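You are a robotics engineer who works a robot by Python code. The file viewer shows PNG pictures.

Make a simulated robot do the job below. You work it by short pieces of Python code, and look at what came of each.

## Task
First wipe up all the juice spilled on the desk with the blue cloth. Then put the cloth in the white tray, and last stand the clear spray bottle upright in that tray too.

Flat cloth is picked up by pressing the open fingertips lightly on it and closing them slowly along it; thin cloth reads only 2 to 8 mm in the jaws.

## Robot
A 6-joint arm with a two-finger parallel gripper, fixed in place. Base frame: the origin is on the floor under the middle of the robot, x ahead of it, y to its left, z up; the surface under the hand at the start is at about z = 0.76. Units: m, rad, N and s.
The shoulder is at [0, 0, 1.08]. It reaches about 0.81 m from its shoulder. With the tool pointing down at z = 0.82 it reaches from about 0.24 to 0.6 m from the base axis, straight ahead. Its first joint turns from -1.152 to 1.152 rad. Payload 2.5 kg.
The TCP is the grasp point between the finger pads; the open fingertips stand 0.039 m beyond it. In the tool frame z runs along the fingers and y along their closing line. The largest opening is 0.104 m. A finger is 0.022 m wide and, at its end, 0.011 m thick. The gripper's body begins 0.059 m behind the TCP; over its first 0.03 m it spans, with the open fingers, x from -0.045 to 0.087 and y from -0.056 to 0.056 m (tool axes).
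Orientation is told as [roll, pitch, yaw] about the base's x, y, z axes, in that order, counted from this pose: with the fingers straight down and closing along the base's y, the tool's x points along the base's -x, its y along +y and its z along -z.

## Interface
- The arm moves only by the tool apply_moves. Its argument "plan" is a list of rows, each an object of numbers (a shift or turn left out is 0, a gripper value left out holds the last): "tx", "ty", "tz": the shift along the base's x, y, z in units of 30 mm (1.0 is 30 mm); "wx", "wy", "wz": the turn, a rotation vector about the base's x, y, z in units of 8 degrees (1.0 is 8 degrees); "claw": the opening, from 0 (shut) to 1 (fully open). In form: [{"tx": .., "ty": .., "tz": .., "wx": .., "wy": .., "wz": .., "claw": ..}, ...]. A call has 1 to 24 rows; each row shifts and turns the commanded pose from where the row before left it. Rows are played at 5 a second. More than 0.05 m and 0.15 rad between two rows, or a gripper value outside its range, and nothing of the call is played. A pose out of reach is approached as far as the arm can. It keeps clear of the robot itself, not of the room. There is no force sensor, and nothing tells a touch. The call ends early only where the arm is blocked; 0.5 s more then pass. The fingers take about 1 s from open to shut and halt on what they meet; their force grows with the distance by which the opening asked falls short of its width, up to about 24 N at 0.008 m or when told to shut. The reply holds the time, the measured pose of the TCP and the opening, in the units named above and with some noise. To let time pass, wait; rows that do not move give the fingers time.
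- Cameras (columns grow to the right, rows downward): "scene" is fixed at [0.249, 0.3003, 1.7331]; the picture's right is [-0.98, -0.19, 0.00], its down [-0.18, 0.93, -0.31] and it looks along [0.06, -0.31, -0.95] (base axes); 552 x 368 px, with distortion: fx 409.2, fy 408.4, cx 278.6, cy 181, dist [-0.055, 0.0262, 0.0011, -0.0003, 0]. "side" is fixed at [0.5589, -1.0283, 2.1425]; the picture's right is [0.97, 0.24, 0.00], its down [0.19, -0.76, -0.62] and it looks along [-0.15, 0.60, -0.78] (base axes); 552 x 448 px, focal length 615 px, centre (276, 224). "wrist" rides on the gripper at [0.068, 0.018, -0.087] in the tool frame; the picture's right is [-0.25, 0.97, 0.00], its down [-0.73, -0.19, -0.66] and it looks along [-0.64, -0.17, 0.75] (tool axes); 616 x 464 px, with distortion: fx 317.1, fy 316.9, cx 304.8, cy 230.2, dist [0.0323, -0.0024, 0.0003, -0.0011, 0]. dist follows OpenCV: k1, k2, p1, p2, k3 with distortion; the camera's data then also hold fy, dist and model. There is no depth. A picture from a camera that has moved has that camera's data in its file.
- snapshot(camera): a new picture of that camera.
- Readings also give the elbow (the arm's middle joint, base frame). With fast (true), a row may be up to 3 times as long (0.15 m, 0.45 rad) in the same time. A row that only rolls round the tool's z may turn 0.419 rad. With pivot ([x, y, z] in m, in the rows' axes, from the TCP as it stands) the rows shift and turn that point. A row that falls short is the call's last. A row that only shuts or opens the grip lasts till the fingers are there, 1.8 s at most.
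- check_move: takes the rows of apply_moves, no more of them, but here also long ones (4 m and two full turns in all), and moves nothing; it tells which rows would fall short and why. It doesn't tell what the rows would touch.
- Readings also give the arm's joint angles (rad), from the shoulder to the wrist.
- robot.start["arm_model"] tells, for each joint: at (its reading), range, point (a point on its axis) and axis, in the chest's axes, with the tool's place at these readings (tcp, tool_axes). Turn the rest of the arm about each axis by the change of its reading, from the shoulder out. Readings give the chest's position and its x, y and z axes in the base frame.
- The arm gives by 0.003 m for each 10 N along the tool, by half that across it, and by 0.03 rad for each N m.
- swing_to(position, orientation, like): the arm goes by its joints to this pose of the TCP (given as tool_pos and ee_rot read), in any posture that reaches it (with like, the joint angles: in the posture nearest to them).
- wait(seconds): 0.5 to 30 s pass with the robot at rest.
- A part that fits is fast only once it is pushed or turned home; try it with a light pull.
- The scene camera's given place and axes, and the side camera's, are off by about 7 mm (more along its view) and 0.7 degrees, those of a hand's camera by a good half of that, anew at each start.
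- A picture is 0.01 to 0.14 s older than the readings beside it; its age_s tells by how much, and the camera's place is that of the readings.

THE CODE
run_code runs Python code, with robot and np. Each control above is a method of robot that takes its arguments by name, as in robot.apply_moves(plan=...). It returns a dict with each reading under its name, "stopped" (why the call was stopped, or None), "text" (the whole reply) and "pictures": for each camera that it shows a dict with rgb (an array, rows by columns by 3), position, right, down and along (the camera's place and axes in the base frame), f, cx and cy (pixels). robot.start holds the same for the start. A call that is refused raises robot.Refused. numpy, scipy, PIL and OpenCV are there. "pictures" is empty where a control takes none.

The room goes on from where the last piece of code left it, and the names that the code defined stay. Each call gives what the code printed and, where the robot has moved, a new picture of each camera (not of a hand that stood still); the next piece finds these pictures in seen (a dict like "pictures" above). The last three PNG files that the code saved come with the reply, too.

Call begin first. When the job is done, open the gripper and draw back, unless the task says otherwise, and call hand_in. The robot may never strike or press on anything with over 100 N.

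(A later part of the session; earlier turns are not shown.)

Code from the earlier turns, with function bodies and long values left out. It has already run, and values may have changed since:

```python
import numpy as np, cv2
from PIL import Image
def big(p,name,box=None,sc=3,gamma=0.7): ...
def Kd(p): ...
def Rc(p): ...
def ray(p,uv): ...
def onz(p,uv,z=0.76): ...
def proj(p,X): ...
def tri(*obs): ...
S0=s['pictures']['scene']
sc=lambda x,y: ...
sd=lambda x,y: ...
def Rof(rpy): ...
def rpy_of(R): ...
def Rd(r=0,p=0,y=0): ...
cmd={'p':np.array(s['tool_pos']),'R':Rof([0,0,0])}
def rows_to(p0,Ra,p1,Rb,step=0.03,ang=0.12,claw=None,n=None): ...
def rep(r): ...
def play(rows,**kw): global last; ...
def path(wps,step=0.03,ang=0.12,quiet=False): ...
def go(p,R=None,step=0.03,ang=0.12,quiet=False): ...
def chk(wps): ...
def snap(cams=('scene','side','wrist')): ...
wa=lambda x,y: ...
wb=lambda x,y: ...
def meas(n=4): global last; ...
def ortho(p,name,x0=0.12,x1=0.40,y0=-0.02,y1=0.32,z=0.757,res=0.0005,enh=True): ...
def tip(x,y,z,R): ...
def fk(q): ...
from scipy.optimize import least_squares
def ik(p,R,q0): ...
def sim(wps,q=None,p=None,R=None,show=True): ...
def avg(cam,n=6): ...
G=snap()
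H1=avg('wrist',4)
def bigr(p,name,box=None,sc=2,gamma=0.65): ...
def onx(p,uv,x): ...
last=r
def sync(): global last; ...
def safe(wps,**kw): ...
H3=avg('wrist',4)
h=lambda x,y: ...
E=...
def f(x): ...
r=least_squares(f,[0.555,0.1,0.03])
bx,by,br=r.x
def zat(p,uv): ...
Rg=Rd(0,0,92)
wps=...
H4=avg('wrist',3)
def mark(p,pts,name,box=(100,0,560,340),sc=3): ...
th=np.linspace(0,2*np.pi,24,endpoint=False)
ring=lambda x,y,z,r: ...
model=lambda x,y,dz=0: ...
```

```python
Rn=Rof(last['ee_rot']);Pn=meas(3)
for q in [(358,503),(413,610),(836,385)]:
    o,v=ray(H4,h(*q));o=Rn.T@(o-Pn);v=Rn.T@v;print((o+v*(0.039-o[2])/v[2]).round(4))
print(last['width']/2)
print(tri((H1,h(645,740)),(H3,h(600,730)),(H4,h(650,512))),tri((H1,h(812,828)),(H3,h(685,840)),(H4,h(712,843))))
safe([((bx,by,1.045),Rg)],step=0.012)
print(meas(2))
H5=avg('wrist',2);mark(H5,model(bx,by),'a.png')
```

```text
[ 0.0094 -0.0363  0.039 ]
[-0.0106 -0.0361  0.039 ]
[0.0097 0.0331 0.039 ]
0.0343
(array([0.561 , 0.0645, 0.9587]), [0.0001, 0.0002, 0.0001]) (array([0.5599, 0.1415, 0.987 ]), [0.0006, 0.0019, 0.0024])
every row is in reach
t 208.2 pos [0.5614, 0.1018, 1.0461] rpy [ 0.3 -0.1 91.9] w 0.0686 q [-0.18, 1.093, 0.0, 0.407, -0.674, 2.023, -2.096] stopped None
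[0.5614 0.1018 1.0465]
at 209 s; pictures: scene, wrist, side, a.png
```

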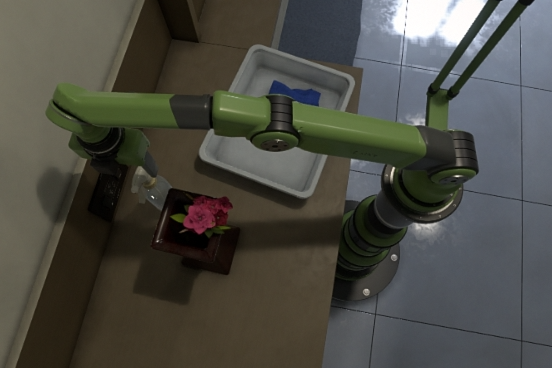

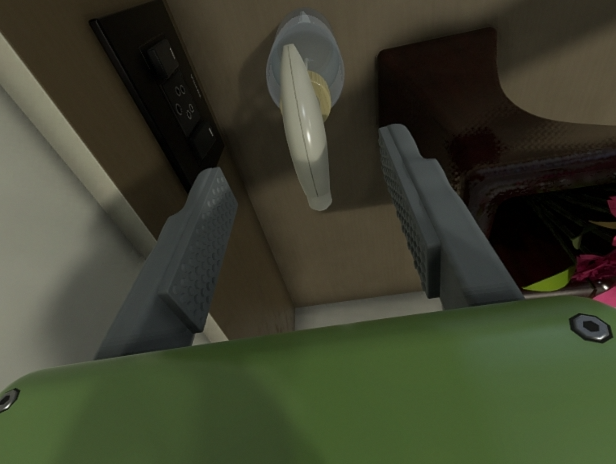

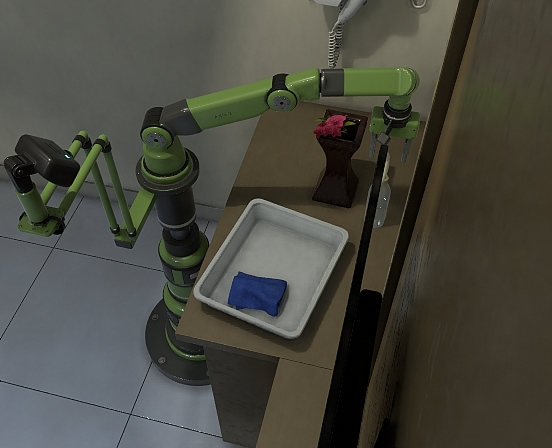

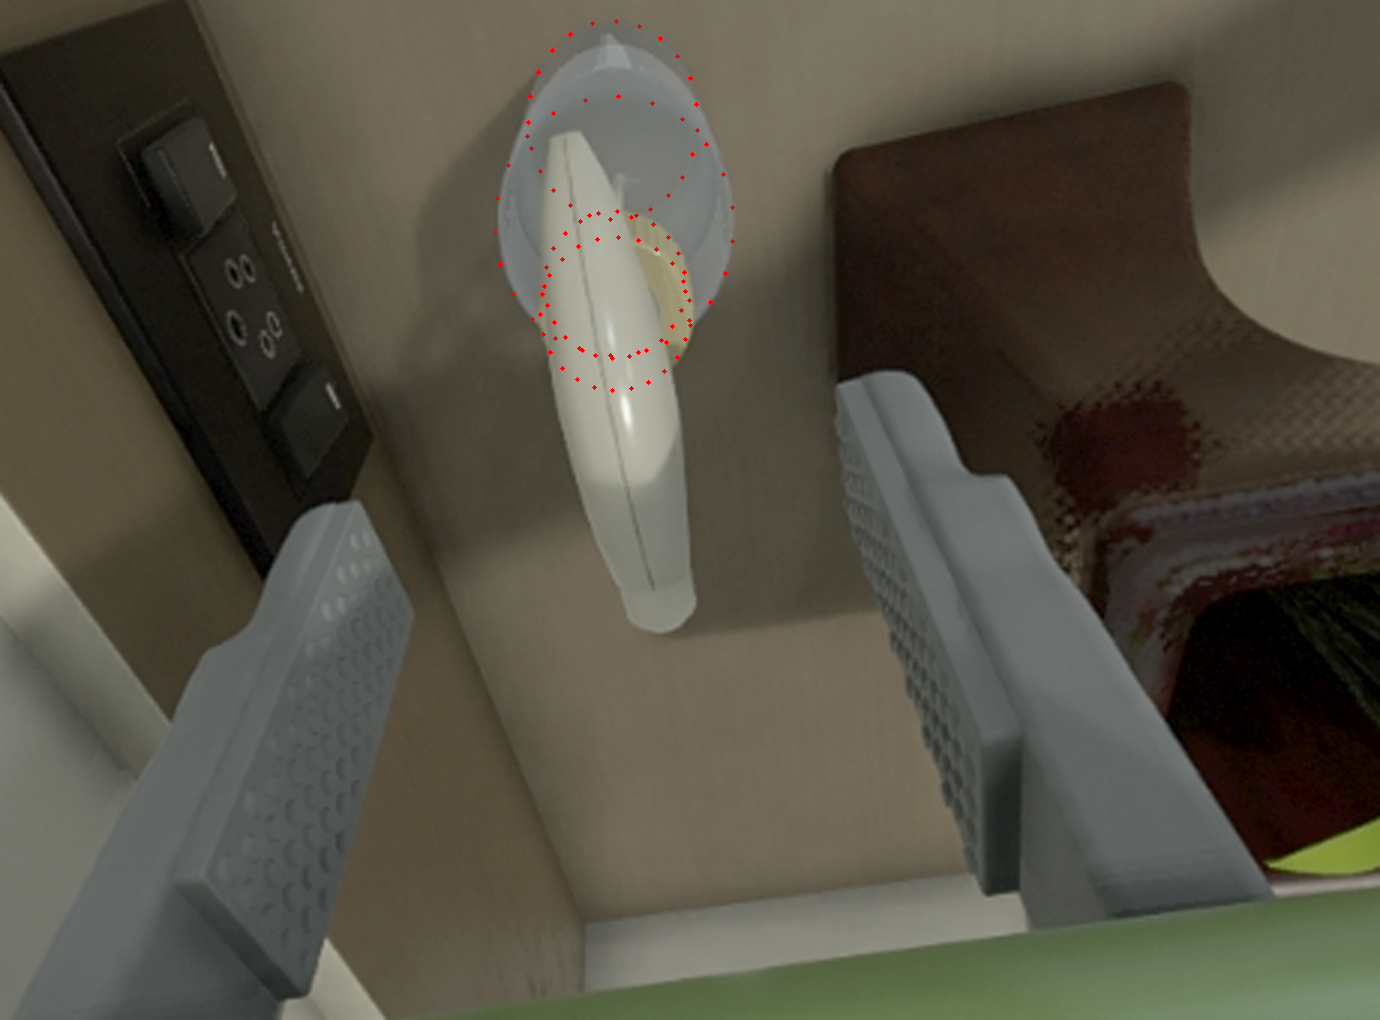

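```python
play([{'claw':0.53}])
safe([((0.560,by,1.0),Rg)],step=0.008);print(meas(2))
safe([((0.560,by,0.961),Rg)],step=0.006);print(meas(3))
H6=avg('wrist',2);mark(H6,model(bx,by),'a.png')
```

```text
every row is in reach
t 211.4 pos [0.5608, 0.1023, 1.0016] rpy [ 0.3 -0.1 91.9] w 0.0555 q [-0.18, 1.049, 0.0, 0.665, -0.527, 1.723, -1.951] stopped None
[0.5607 0.1022 1.0019]
every row is in reach
t 214.1 pos [0.5615, 0.1031, 0.9618] rpy [ 0.3 -0.1 91.9] w 0.0555 q [-0.182, 1.077, 0.0, 0.752, -0.464, 1.573, -1.885] stopped None
[0.5615 0.1031 0.9621]
at 216 s; pictures: scene, wrist, side, a.png
```

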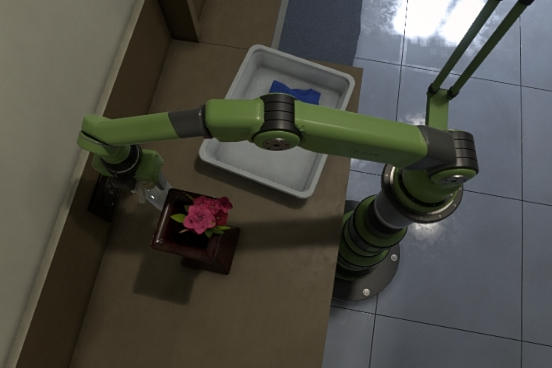

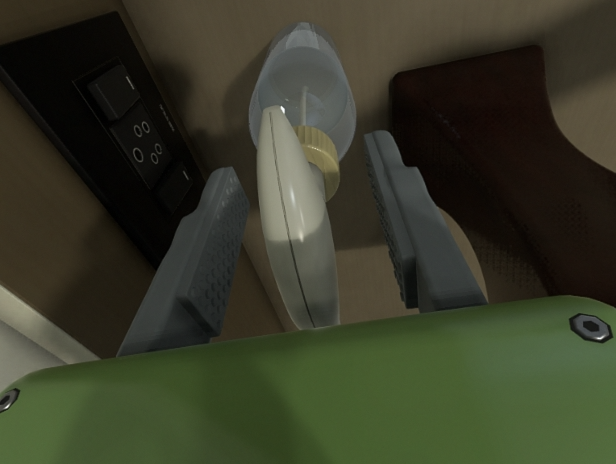

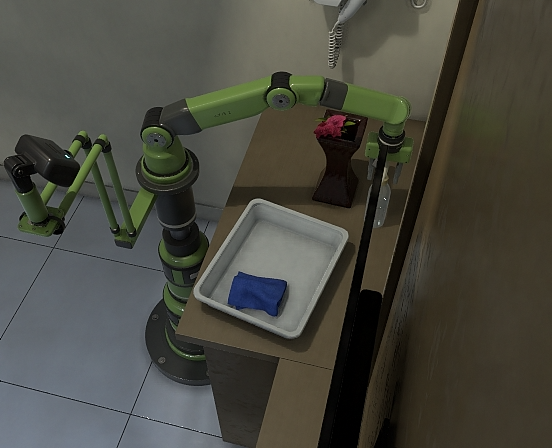

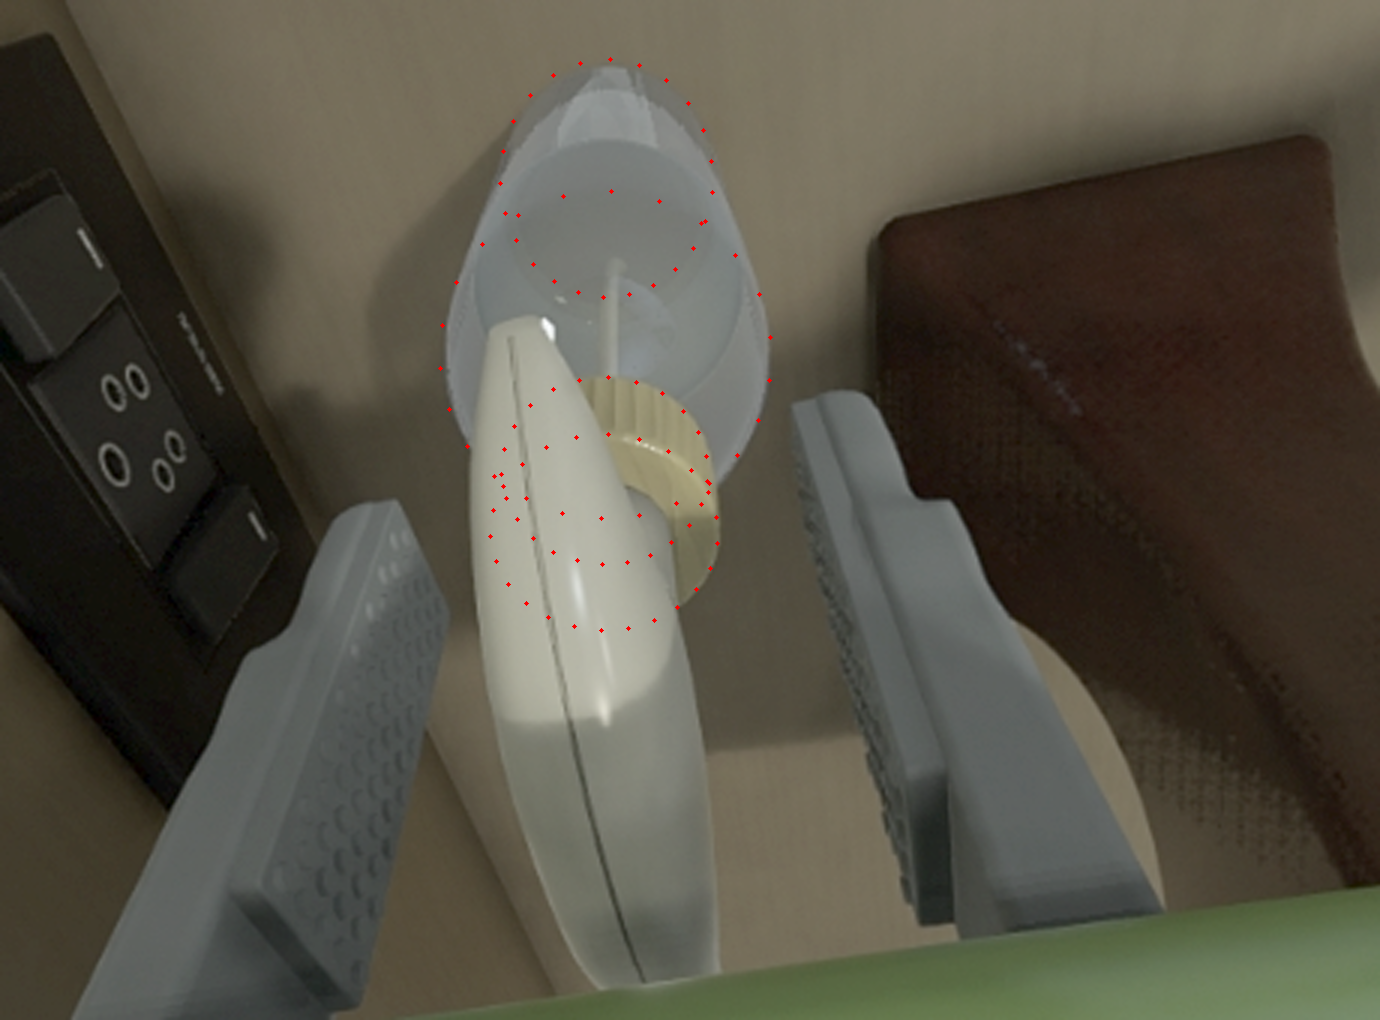

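```python
go(cmd['p']+[-0.0015,-0.0012,-0.001],quiet=True);print(meas(3))
for c in [0.42,0.35,0.30,0.24,0.12,0.0]:
    play([{'claw':c}]);print(c,last['width'],last['tool_pos'])
gz=meas(3);print(gz)
H7=avg('wrist',2);mark(H7,model(bx,by),'a.png')
```

```text
[0.559  0.101  0.9603]
0.42 0.0435 [0.559, 0.101, 0.9603]
0.35 0.0364 [0.559, 0.101, 0.9603]
0.3 0.0316 [0.5591, 0.101, 0.9603]
0.24 0.0308 [0.5591, 0.101, 0.9601]
0.12 0.0308 [0.5591, 0.101, 0.9601]
0.0 0.0308 [0.5591, 0.101, 0.9601]
[0.5591 0.101  0.9601]
at 222 s; pictures: scene, wrist, side, a.png
```

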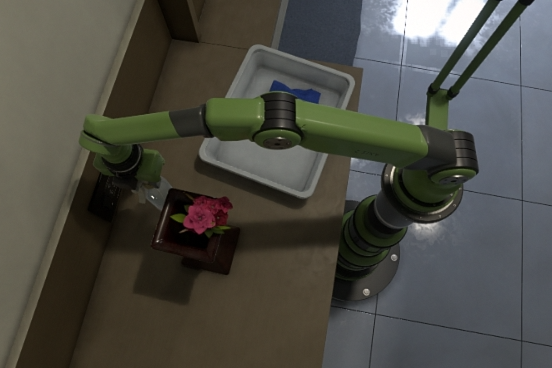

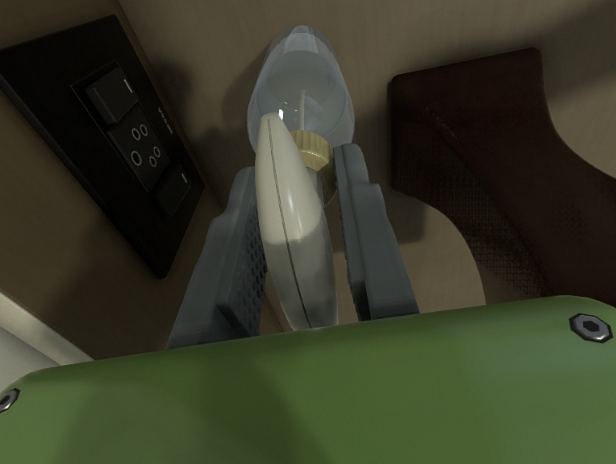

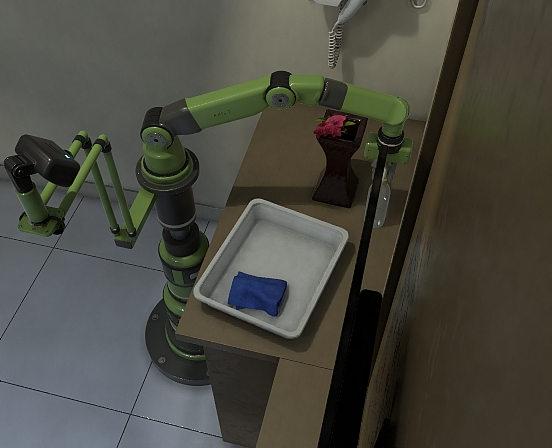

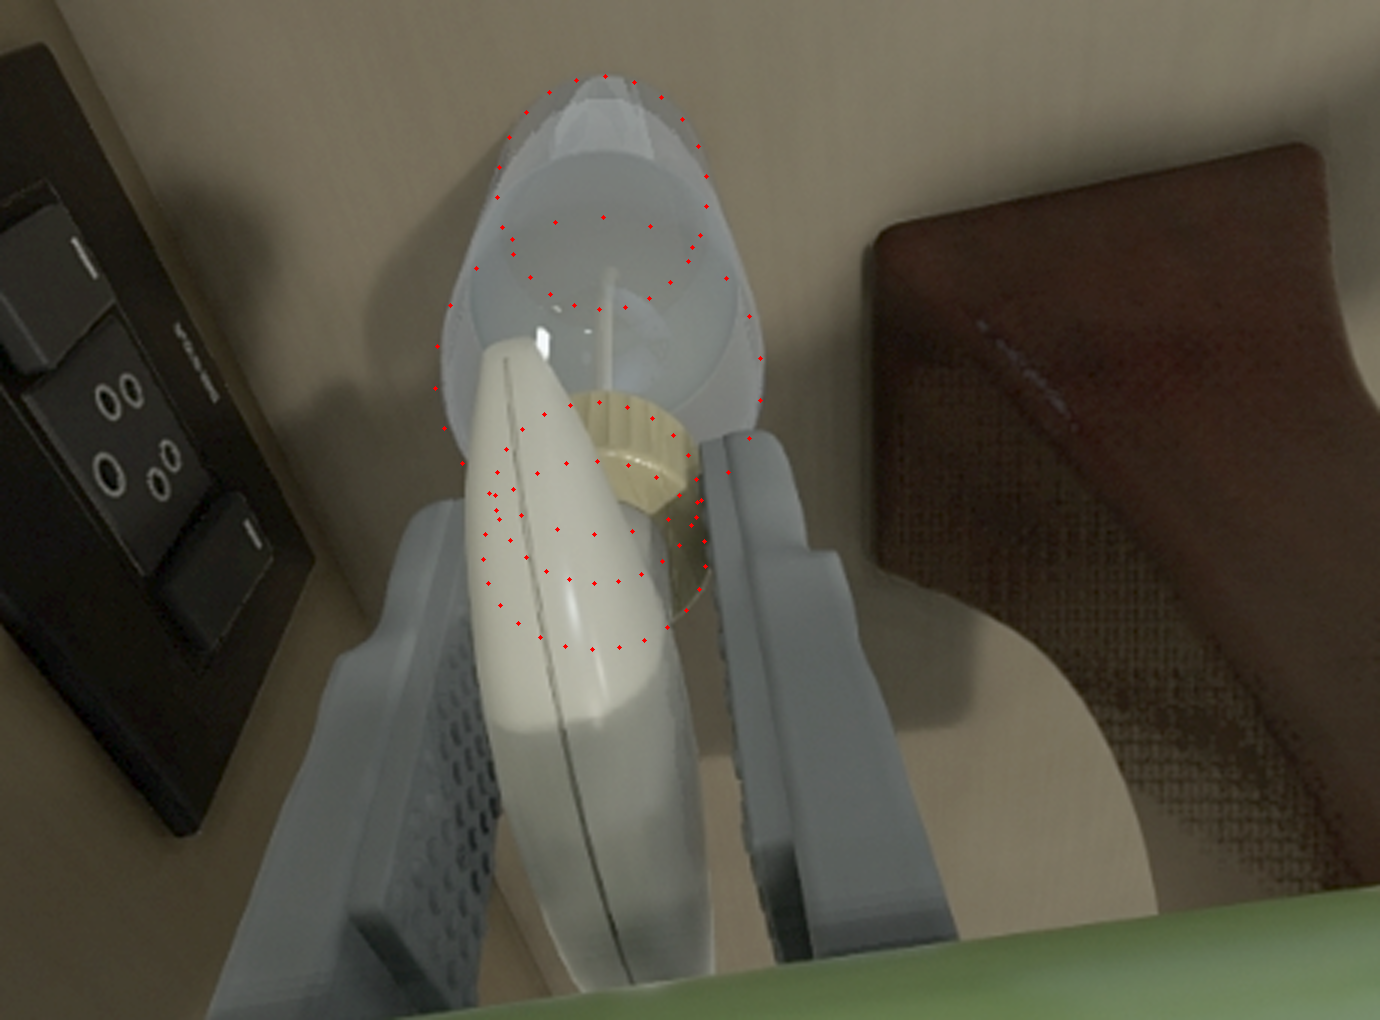

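```python
go(cmd['p']+[0,0,0.025],step=0.005)
H8=avg('wrist',2);mark(H8,model(bx,by,0.025),'a.png')
```

```text
t 223.8 pos [0.5585, 0.0999, 0.9854] rpy [ 0.2  0.  91.8] w 0.0308 q [-0.176, 1.04, 0.0, 0.737, -0.49, 1.639, -1.918] stopped None
at 224 s; pictures: scene, wrist, side, a.png
```

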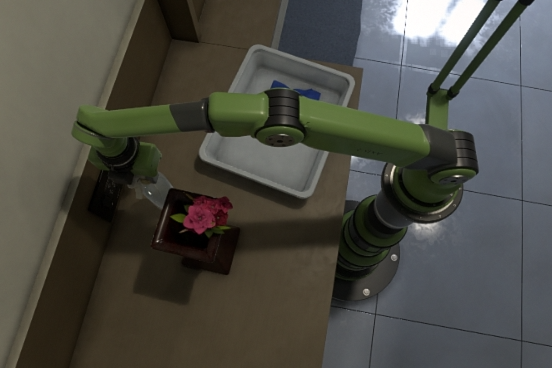

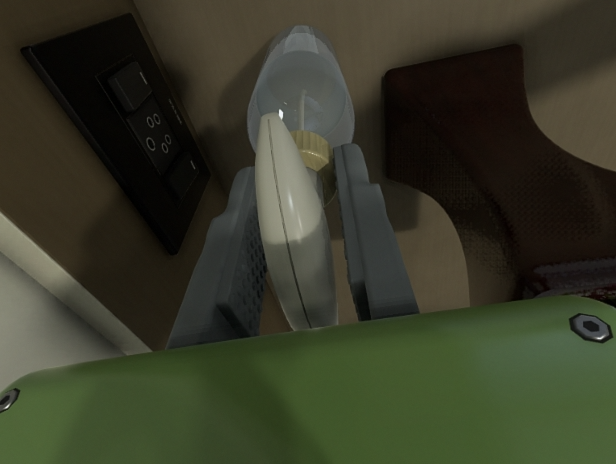

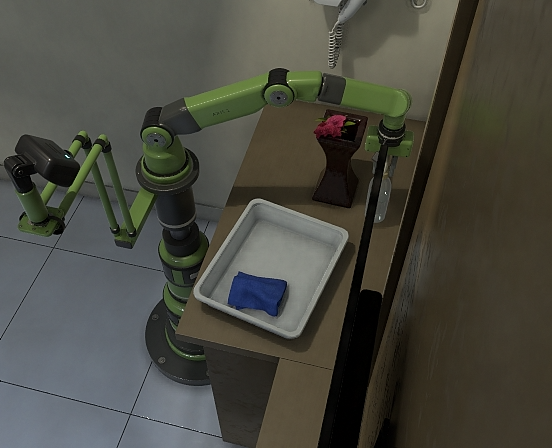

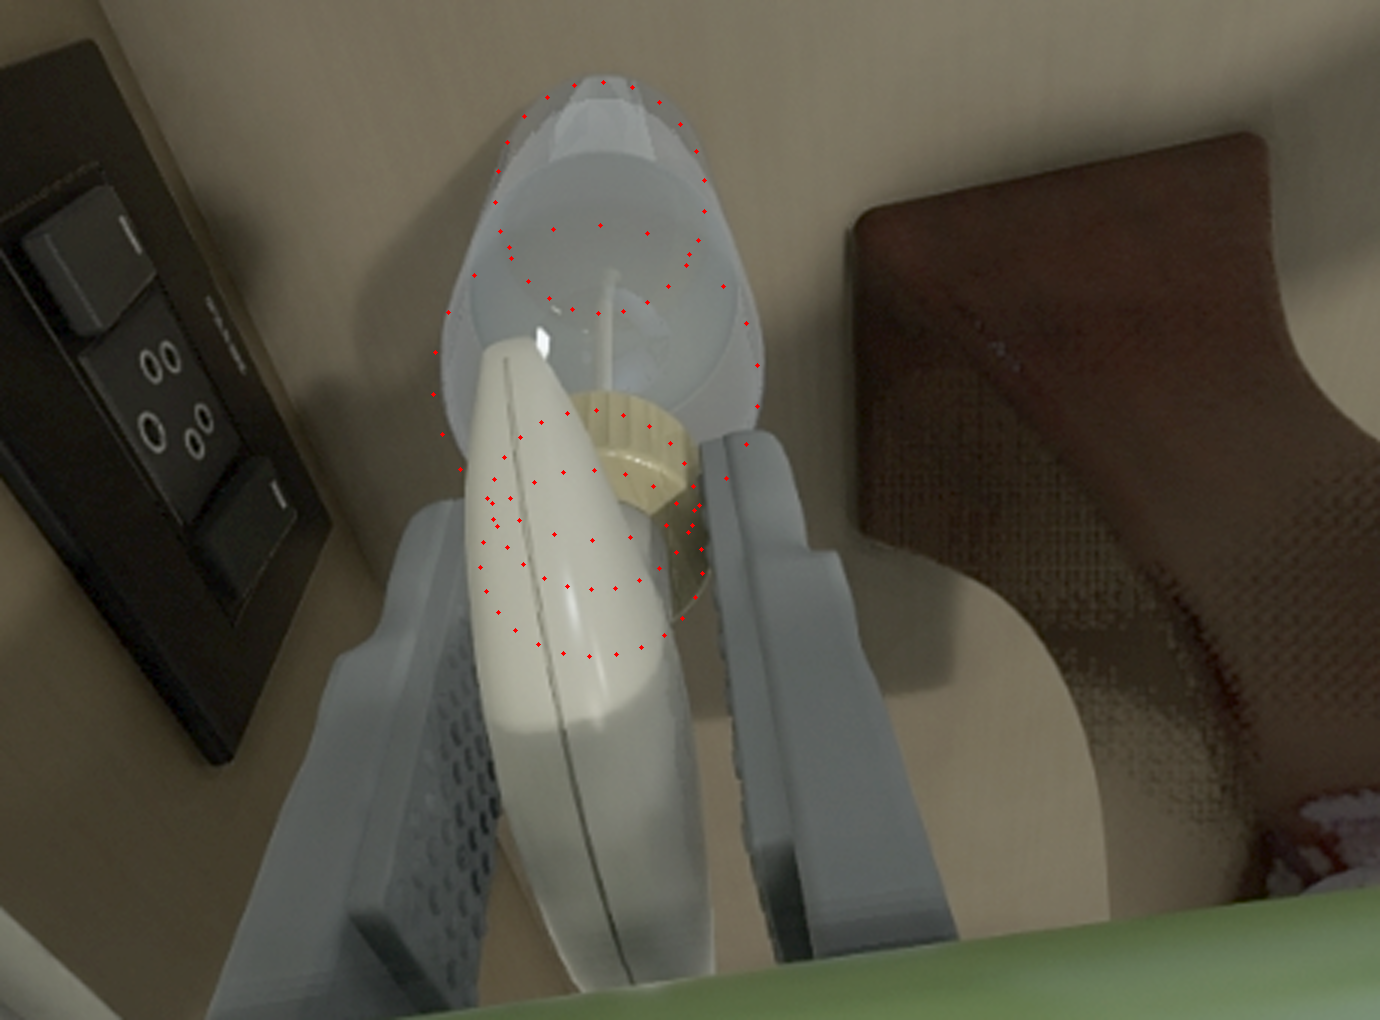

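```python
print([onz(G['scene'],q,0.77) for q in [(265,116),(315,126)]],[onz(G['wrist'],q,0.77) for q in [(389,125),(352,0)]])
wps=[((0.558,0.085,1.02),Rg),((0.55,0.055,1.055),Rg),((0.525,0.015,1.075),Rg),((0.385,-0.092,1.075),Rg)]
safe(wps,step=0.012)
J=snap()
```

```text
[array([ 0.3769, -0.1823,  0.77  ]), array([ 0.2435, -0.1782,  0.77  ])] [array([ 0.374 , -0.1731,  0.77  ]), array([ 0.2788, -0.1724,  0.77  ])]
every row is in reach
t 230.2 pos [0.3871, -0.0901, 1.0761] rpy [ 0.2  0.  91.8] w 0.0308 q [0.227, 0.367, 0.0, 1.658, -0.372, 1.323, -2.201] stopped None
at 230 s; pictures: scene, wrist, side
```

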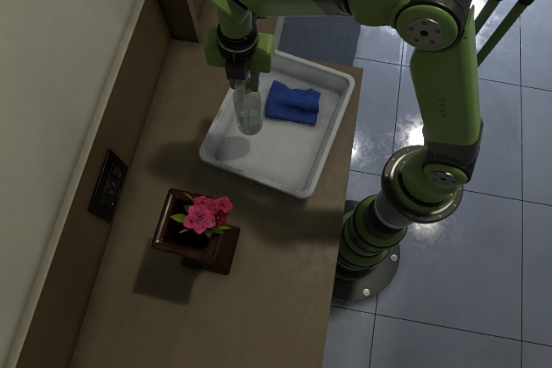

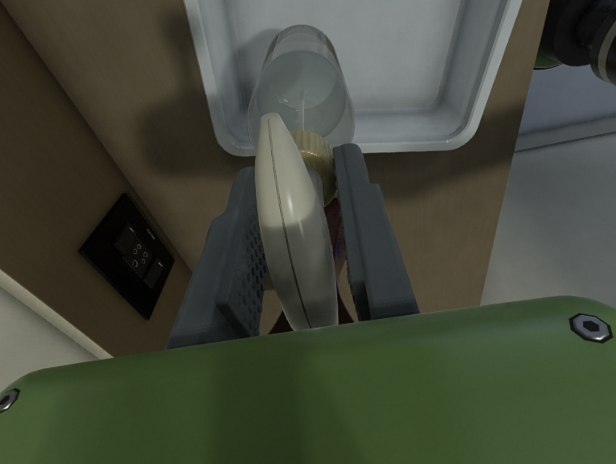

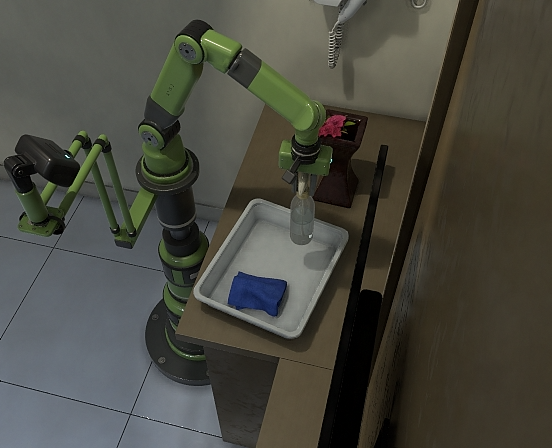

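```python
safe([((0.38,-0.096,0.985),Rg)],step=0.01)
K0=avg('wrist',2)
def headshift(p,ref=None):
    ref=K0 if ref is None else ref
    a=cv2.cvtColor(ref['rgb'],cv2.COLOR_RGB2GRAY).astype(np.float32);b=cv2.cvtColor(p['rgb'],cv2.COLOR_RGB2GRAY).astype(np.float32)
    a=cv2.resize(a[95:185,245:335],None,fx=4,fy=4,interpolation=cv2.INTER_CUBIC);b=cv2.resize(b[95:185,245:335],None,fx=4,fy=4,interpolation=cv2.INTER_CUBIC)
    r=cv2.matchTemplate(b,a[40:-40,30:-30],cv2.TM_CCOEFF_NORMED);_,m,_,l=cv2.minMaxLoc(r);return (l[0]-30)/4,(l[1]-40)/4,round(m,3)
for z in [0.976,0.972,0.970,0.968,0.966,0.964]:
    go((0.38,-0.096,z),step=0.004,quiet=True);m=meas(2);p=avg('wrist',1);hs=headshift(p)
    print(z,m,round(m[2]-z,4),last['ee_rot'],hs)
    if m[2]-z>0.003 or abs(hs[1])>0.7: break
```

```text
every row is in reach
t 232.6 pos [0.3807, -0.0943, 0.9869] rpy [ 0.3  0.1 91.9] w 0.0308 q [0.243, 0.483, 0.0, 1.84, -0.257, 0.96, -2.1] stopped None
0.976 [ 0.3809 -0.0956  0.9771] 0.0011 [0.006, -0.001, 1.602] (0.0, 0.0, 0.998)
0.972 [ 0.3812 -0.0938  0.9742] 0.0022 [0.006, -0.001, 1.602] (0.0, 0.0, 0.998)
0.97 [ 0.381  -0.0942  0.9715] 0.0015 [0.006, -0.001, 1.602] (0.0, 0.0, 0.998)
0.968 [ 0.3806 -0.0935  0.9687] 0.0007 [0.006, -0.001, 1.602] (0.0, 0.0, 0.998)
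0.966 [ 0.3825 -0.0957  0.9679] 0.0019 [0.006, -0.001, 1.602] (0.0, 0.0, 0.998)
0.964 [ 0.381  -0.094   0.9659] 0.002 [0.006, -0.001, 1.602] (0.0, 0.0, 0.997)
at 242 s; pictures: scene, wrist, side
```

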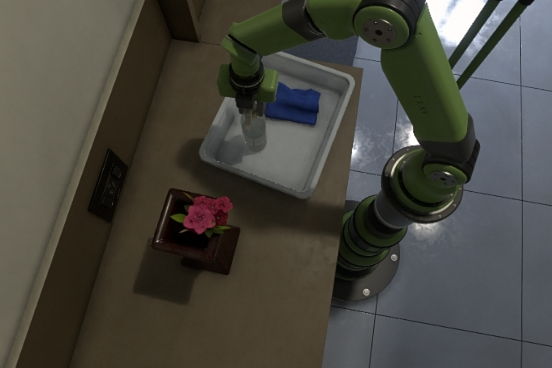

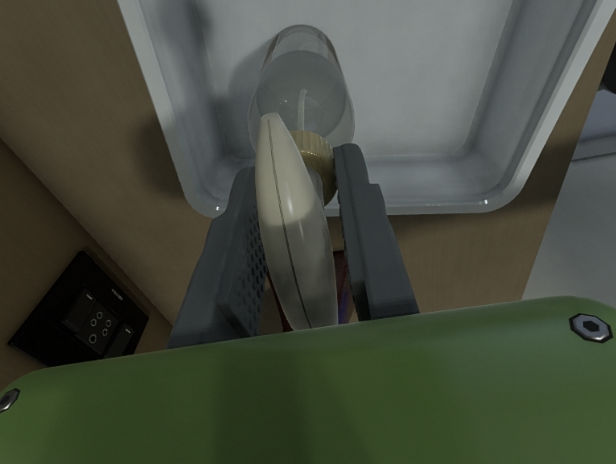

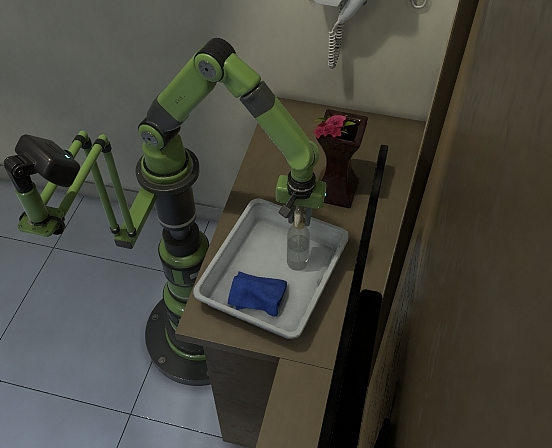

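```python
for z in [0.9625,0.961,0.9595,0.958]:
    go((0.38,-0.096,z),step=0.004,quiet=True);m=meas(2);p=avg('wrist',1);hs=headshift(p)
    print(z,m,round(m[2]-z,4),last['ee_rot'],hs,last['joint angles'])
    if m[2]-z>0.0033 or abs(hs[1])>0.7: break
big(avg('side',3),'a.png',(250,170,350,290),8)
```

```text
0.9625 [ 0.3825 -0.095   0.9639] 0.0014 [0.006, -0.001, 1.602] (0.0, 0.0, 0.997) [0.243, 0.529, 0.0, 1.862, -0.234, 0.88, -2.077]
0.961 [ 0.3826 -0.095   0.9638] 0.0028 [0.006, -0.001, 1.602] (0.0, 0.0, 0.997) [0.243, 0.529, 0.0, 1.862, -0.234, 0.88, -2.075]
0.9595 [ 0.3829 -0.095   0.9638] 0.0043 [0.006, -0.001, 1.602] (0.0, 0.0, 0.997) [0.243, 0.531, 0.0, 1.861, -0.234, 0.881, -2.075]
at 247 s; pictures: scene, wrist, side, a.png
```

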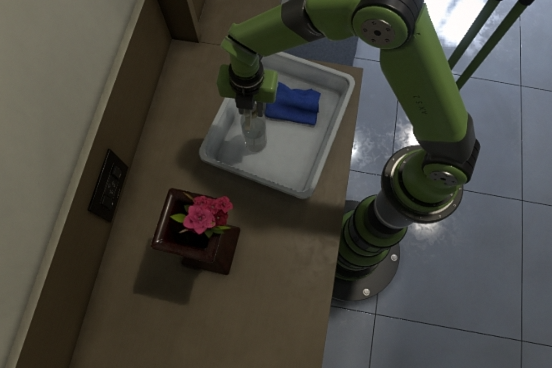

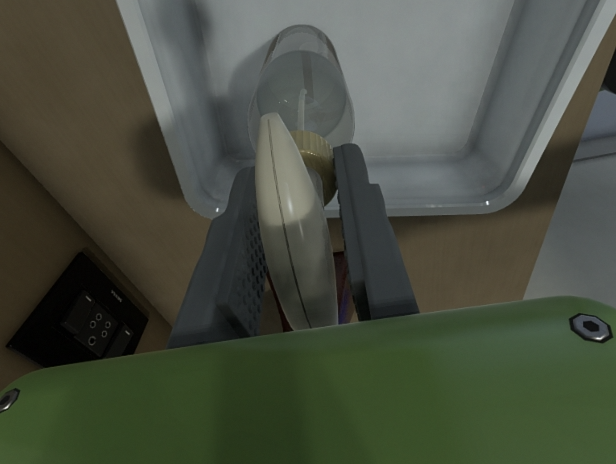

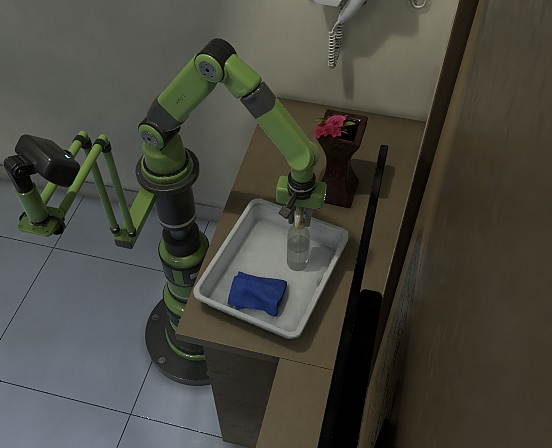

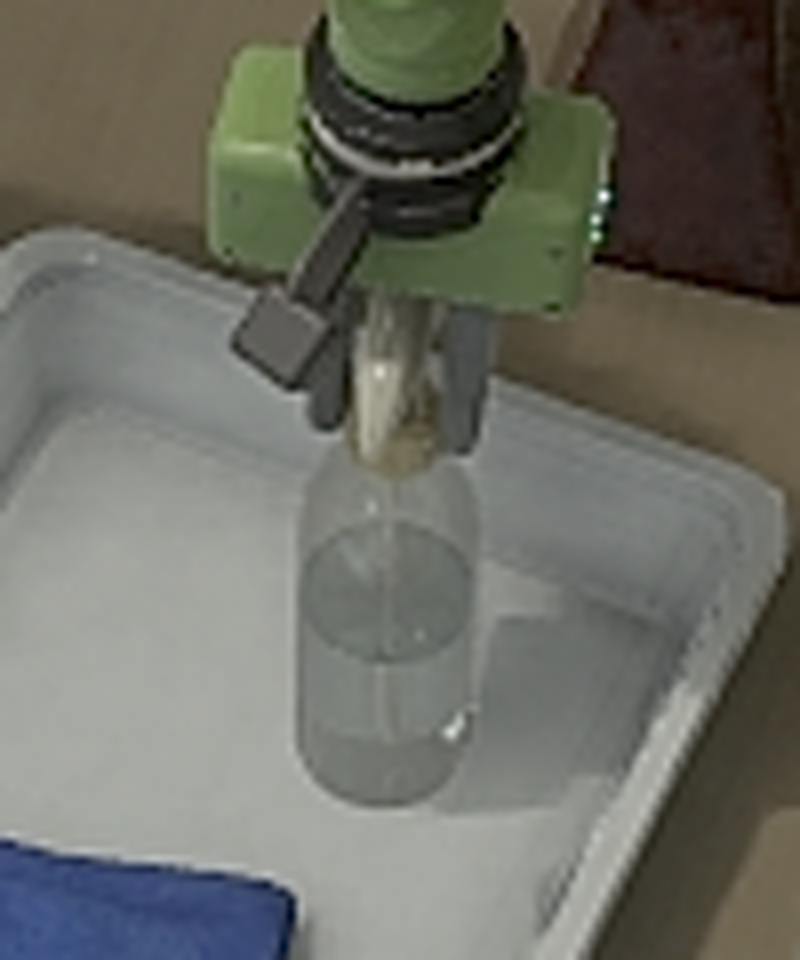

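```python
go((0.38,-0.096,0.9615),quiet=True)
for c in [0.27,0.33,0.42,0.7]:
    play([{'claw':c}]);print(c,last['width'],last['tool_pos'])
robot.wait(seconds=1.0)
L0=avg('wrist',1);print(headshift(L0))
safe([((0.38,-0.096,1.09),Rg)],step=0.01)
```

```text
0.27 0.0308 [0.3828, -0.095, 0.9639]
0.33 0.0341 [0.3812, -0.0947, 0.9625]
0.42 0.0433 [0.3812, -0.0947, 0.9625]
0.7 0.0725 [0.3812, -0.0947, 0.9625]
(-2.5, 1.0, 0.962)
every row is in reach
t 254.1 pos [0.3811, -0.0943, 1.0919] rpy [ 0.3 -0.1 91.8] w 0.0725 q [0.241, 0.333, 0.0, 1.648, -0.393, 1.375, -2.234] stopped None
at 254 s; pictures: scene, wrist, side
```

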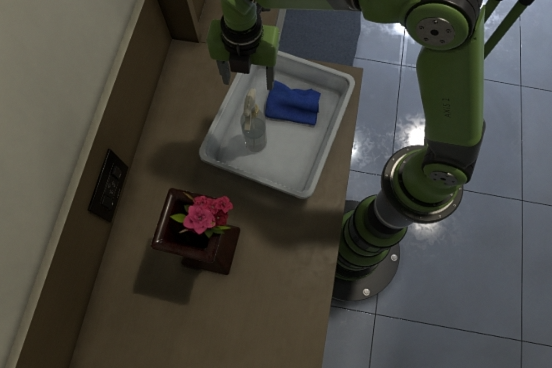

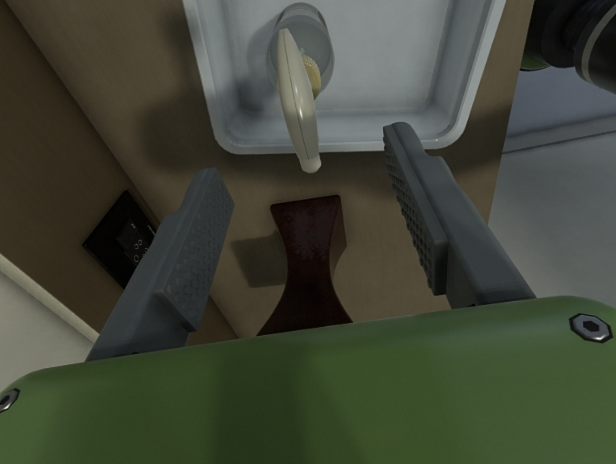

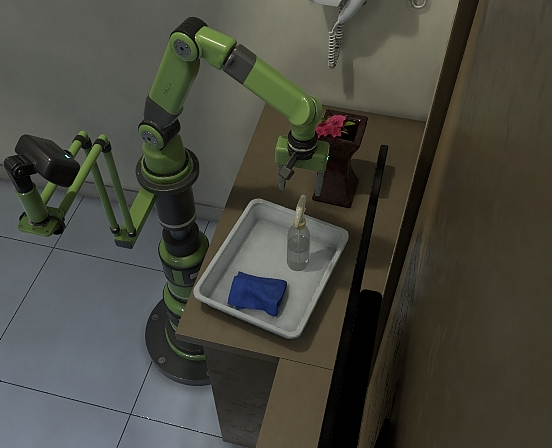

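```python
play([{'claw':1.0}])
wps=[((0.28,-0.05,1.12),Rd(0,0,40)),((0.23,0.06,1.08),Rd(0,8,0)),((0.205,0.17,0.98),Rd(0,18,0))]
sim(wps);safe(wps,step=0.02,ang=0.1)
M=avg('wrist',6);ortho(M,'a.png')
robot.wait(seconds=2)
Sd=avg('side',3);big(Sd,'b.png',(160,70,460,380),3)
Sc=avg('scene',3)
d=np.abs(Sc['rgb'].astype(int)-S0['rgb'].astype(int)).clip(0,85)*3
Image.fromarray(cv2.resize(d.astype(np.uint8),None,fx=2,fy=2)).save('c.png')
```

```text
[ 0.28 -0.05  1.12] [ 0.18 -0.01  0.    1.98 -0.39  1.38 -1.27] err 0.0000 maxstep 0.09 wrist [ 0.28  -0.05   1.329] elbow [ 0.025 -0.004  1.41 ]
[0.23 0.06 1.08] [-0.23 -0.01  0.    2.15 -0.34  1.34 -0.17] err 0.0000 maxstep 0.14 wrist [0.259 0.06  1.286] elbow [0.024 0.006 1.41 ]
[0.205 0.17  0.98 ] [-0.56  0.35  0.    2.17 -0.07  1.06  0.12] err 0.0000 maxstep 0.04 wrist [0.269 0.17  1.178] elbow [0.117 0.074 1.381]
every row is in reach
t 260.9 pos [0.2042, 0.1724, 0.9807] rpy [-0.1 18.3 -0.3] w 0.104 q [-0.569, 0.349, 0.0, 2.161, -0.073, 1.07, 0.131] stopped None
at 263 s; pictures: scene, wrist, side, a.png, b.png, c.png
```

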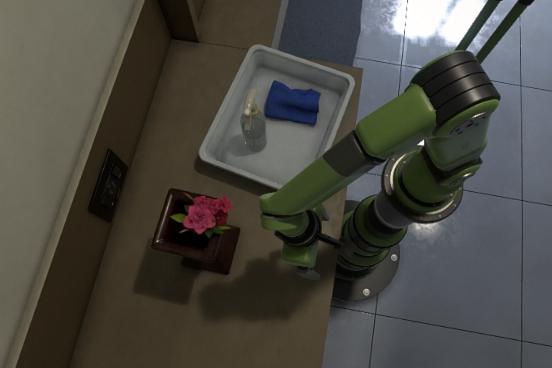

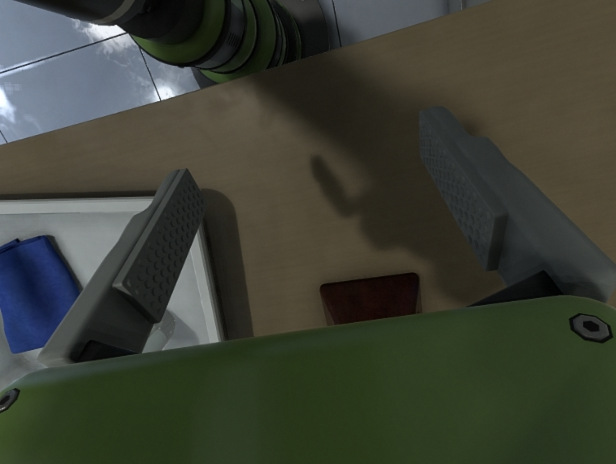

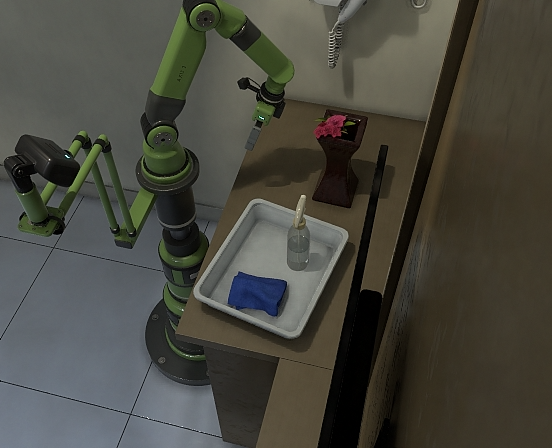

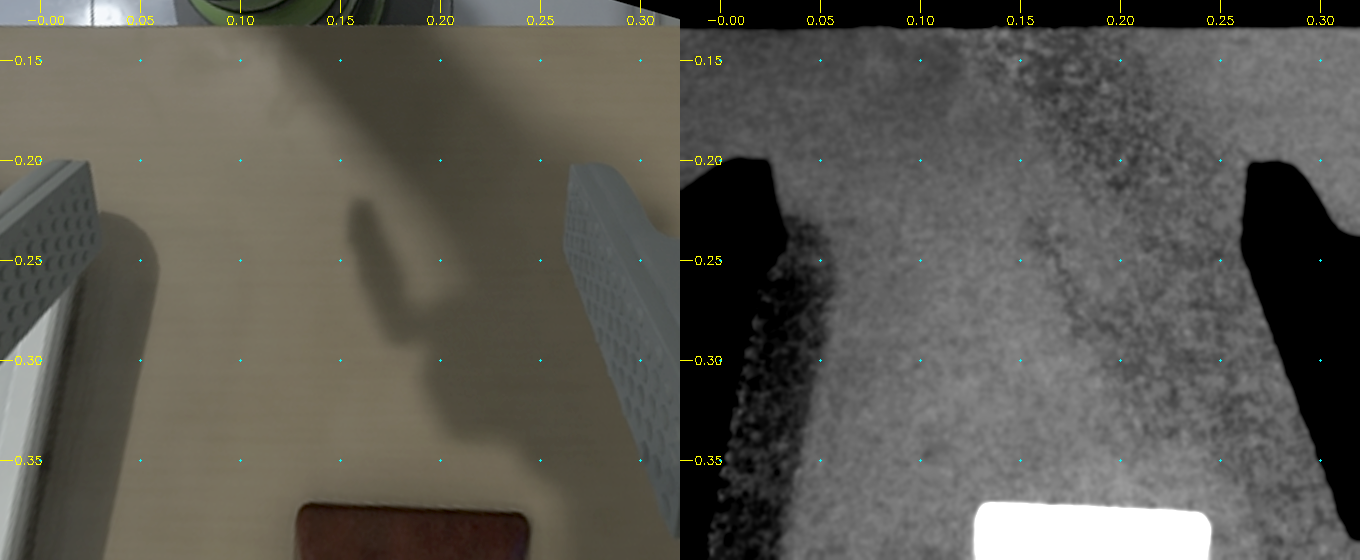

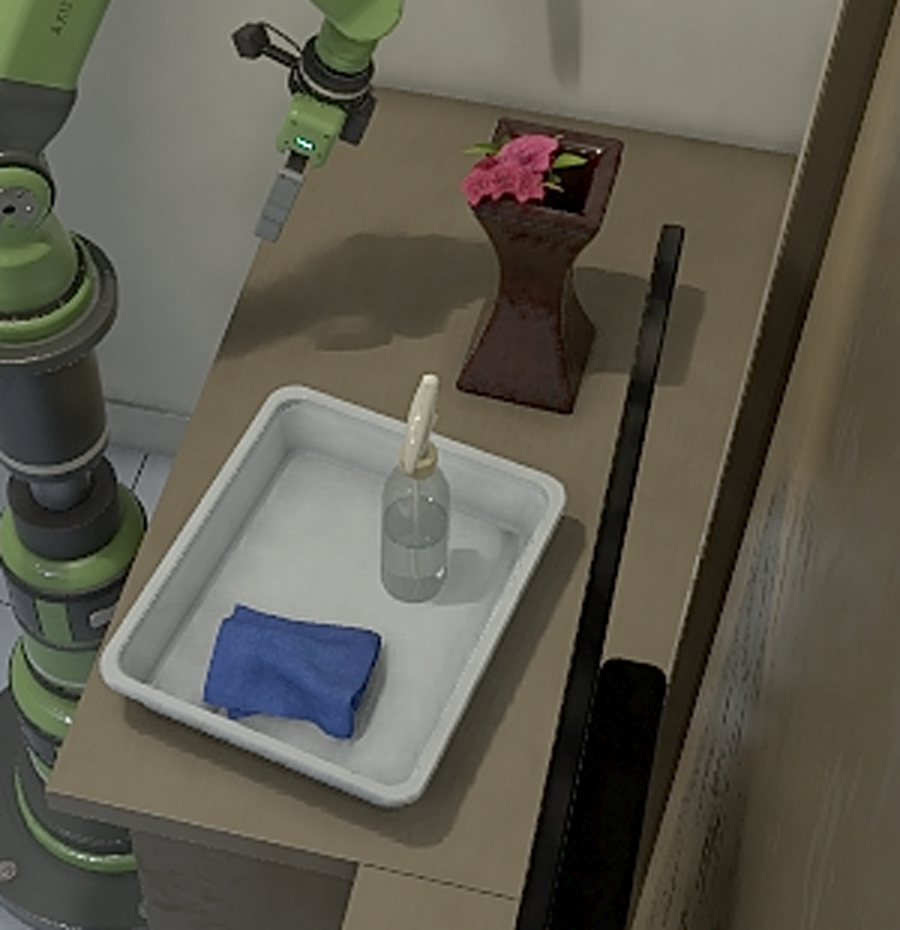

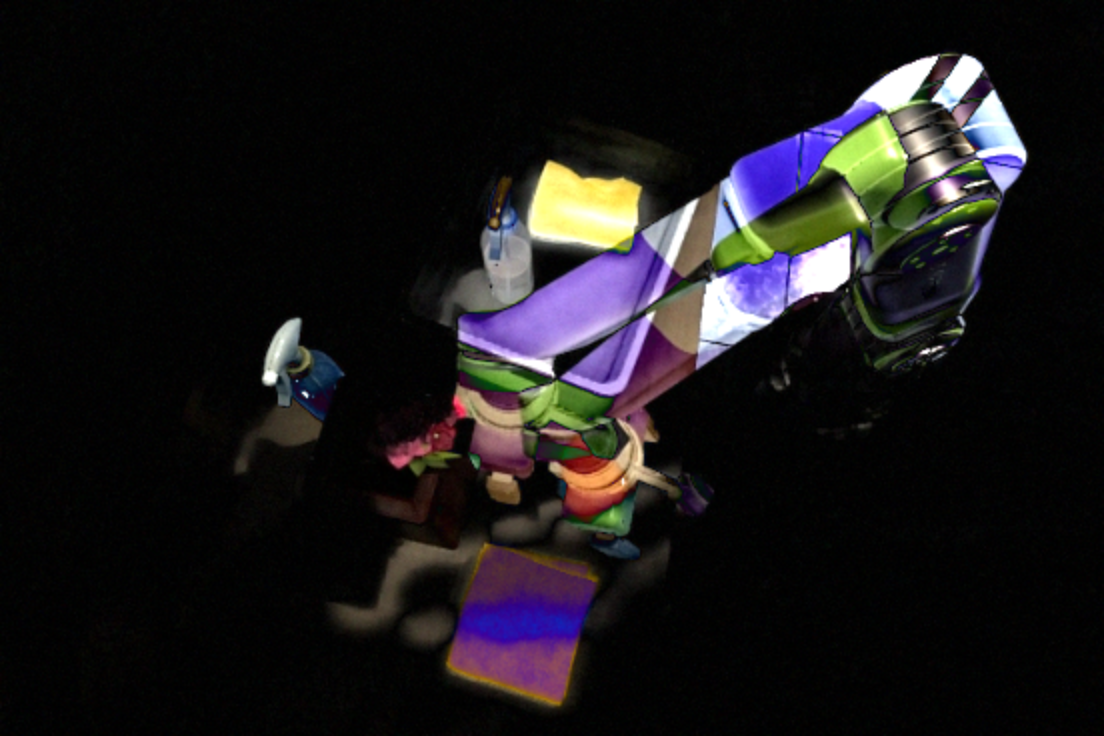

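Request:
hand_in()

```text
Handed in.
```

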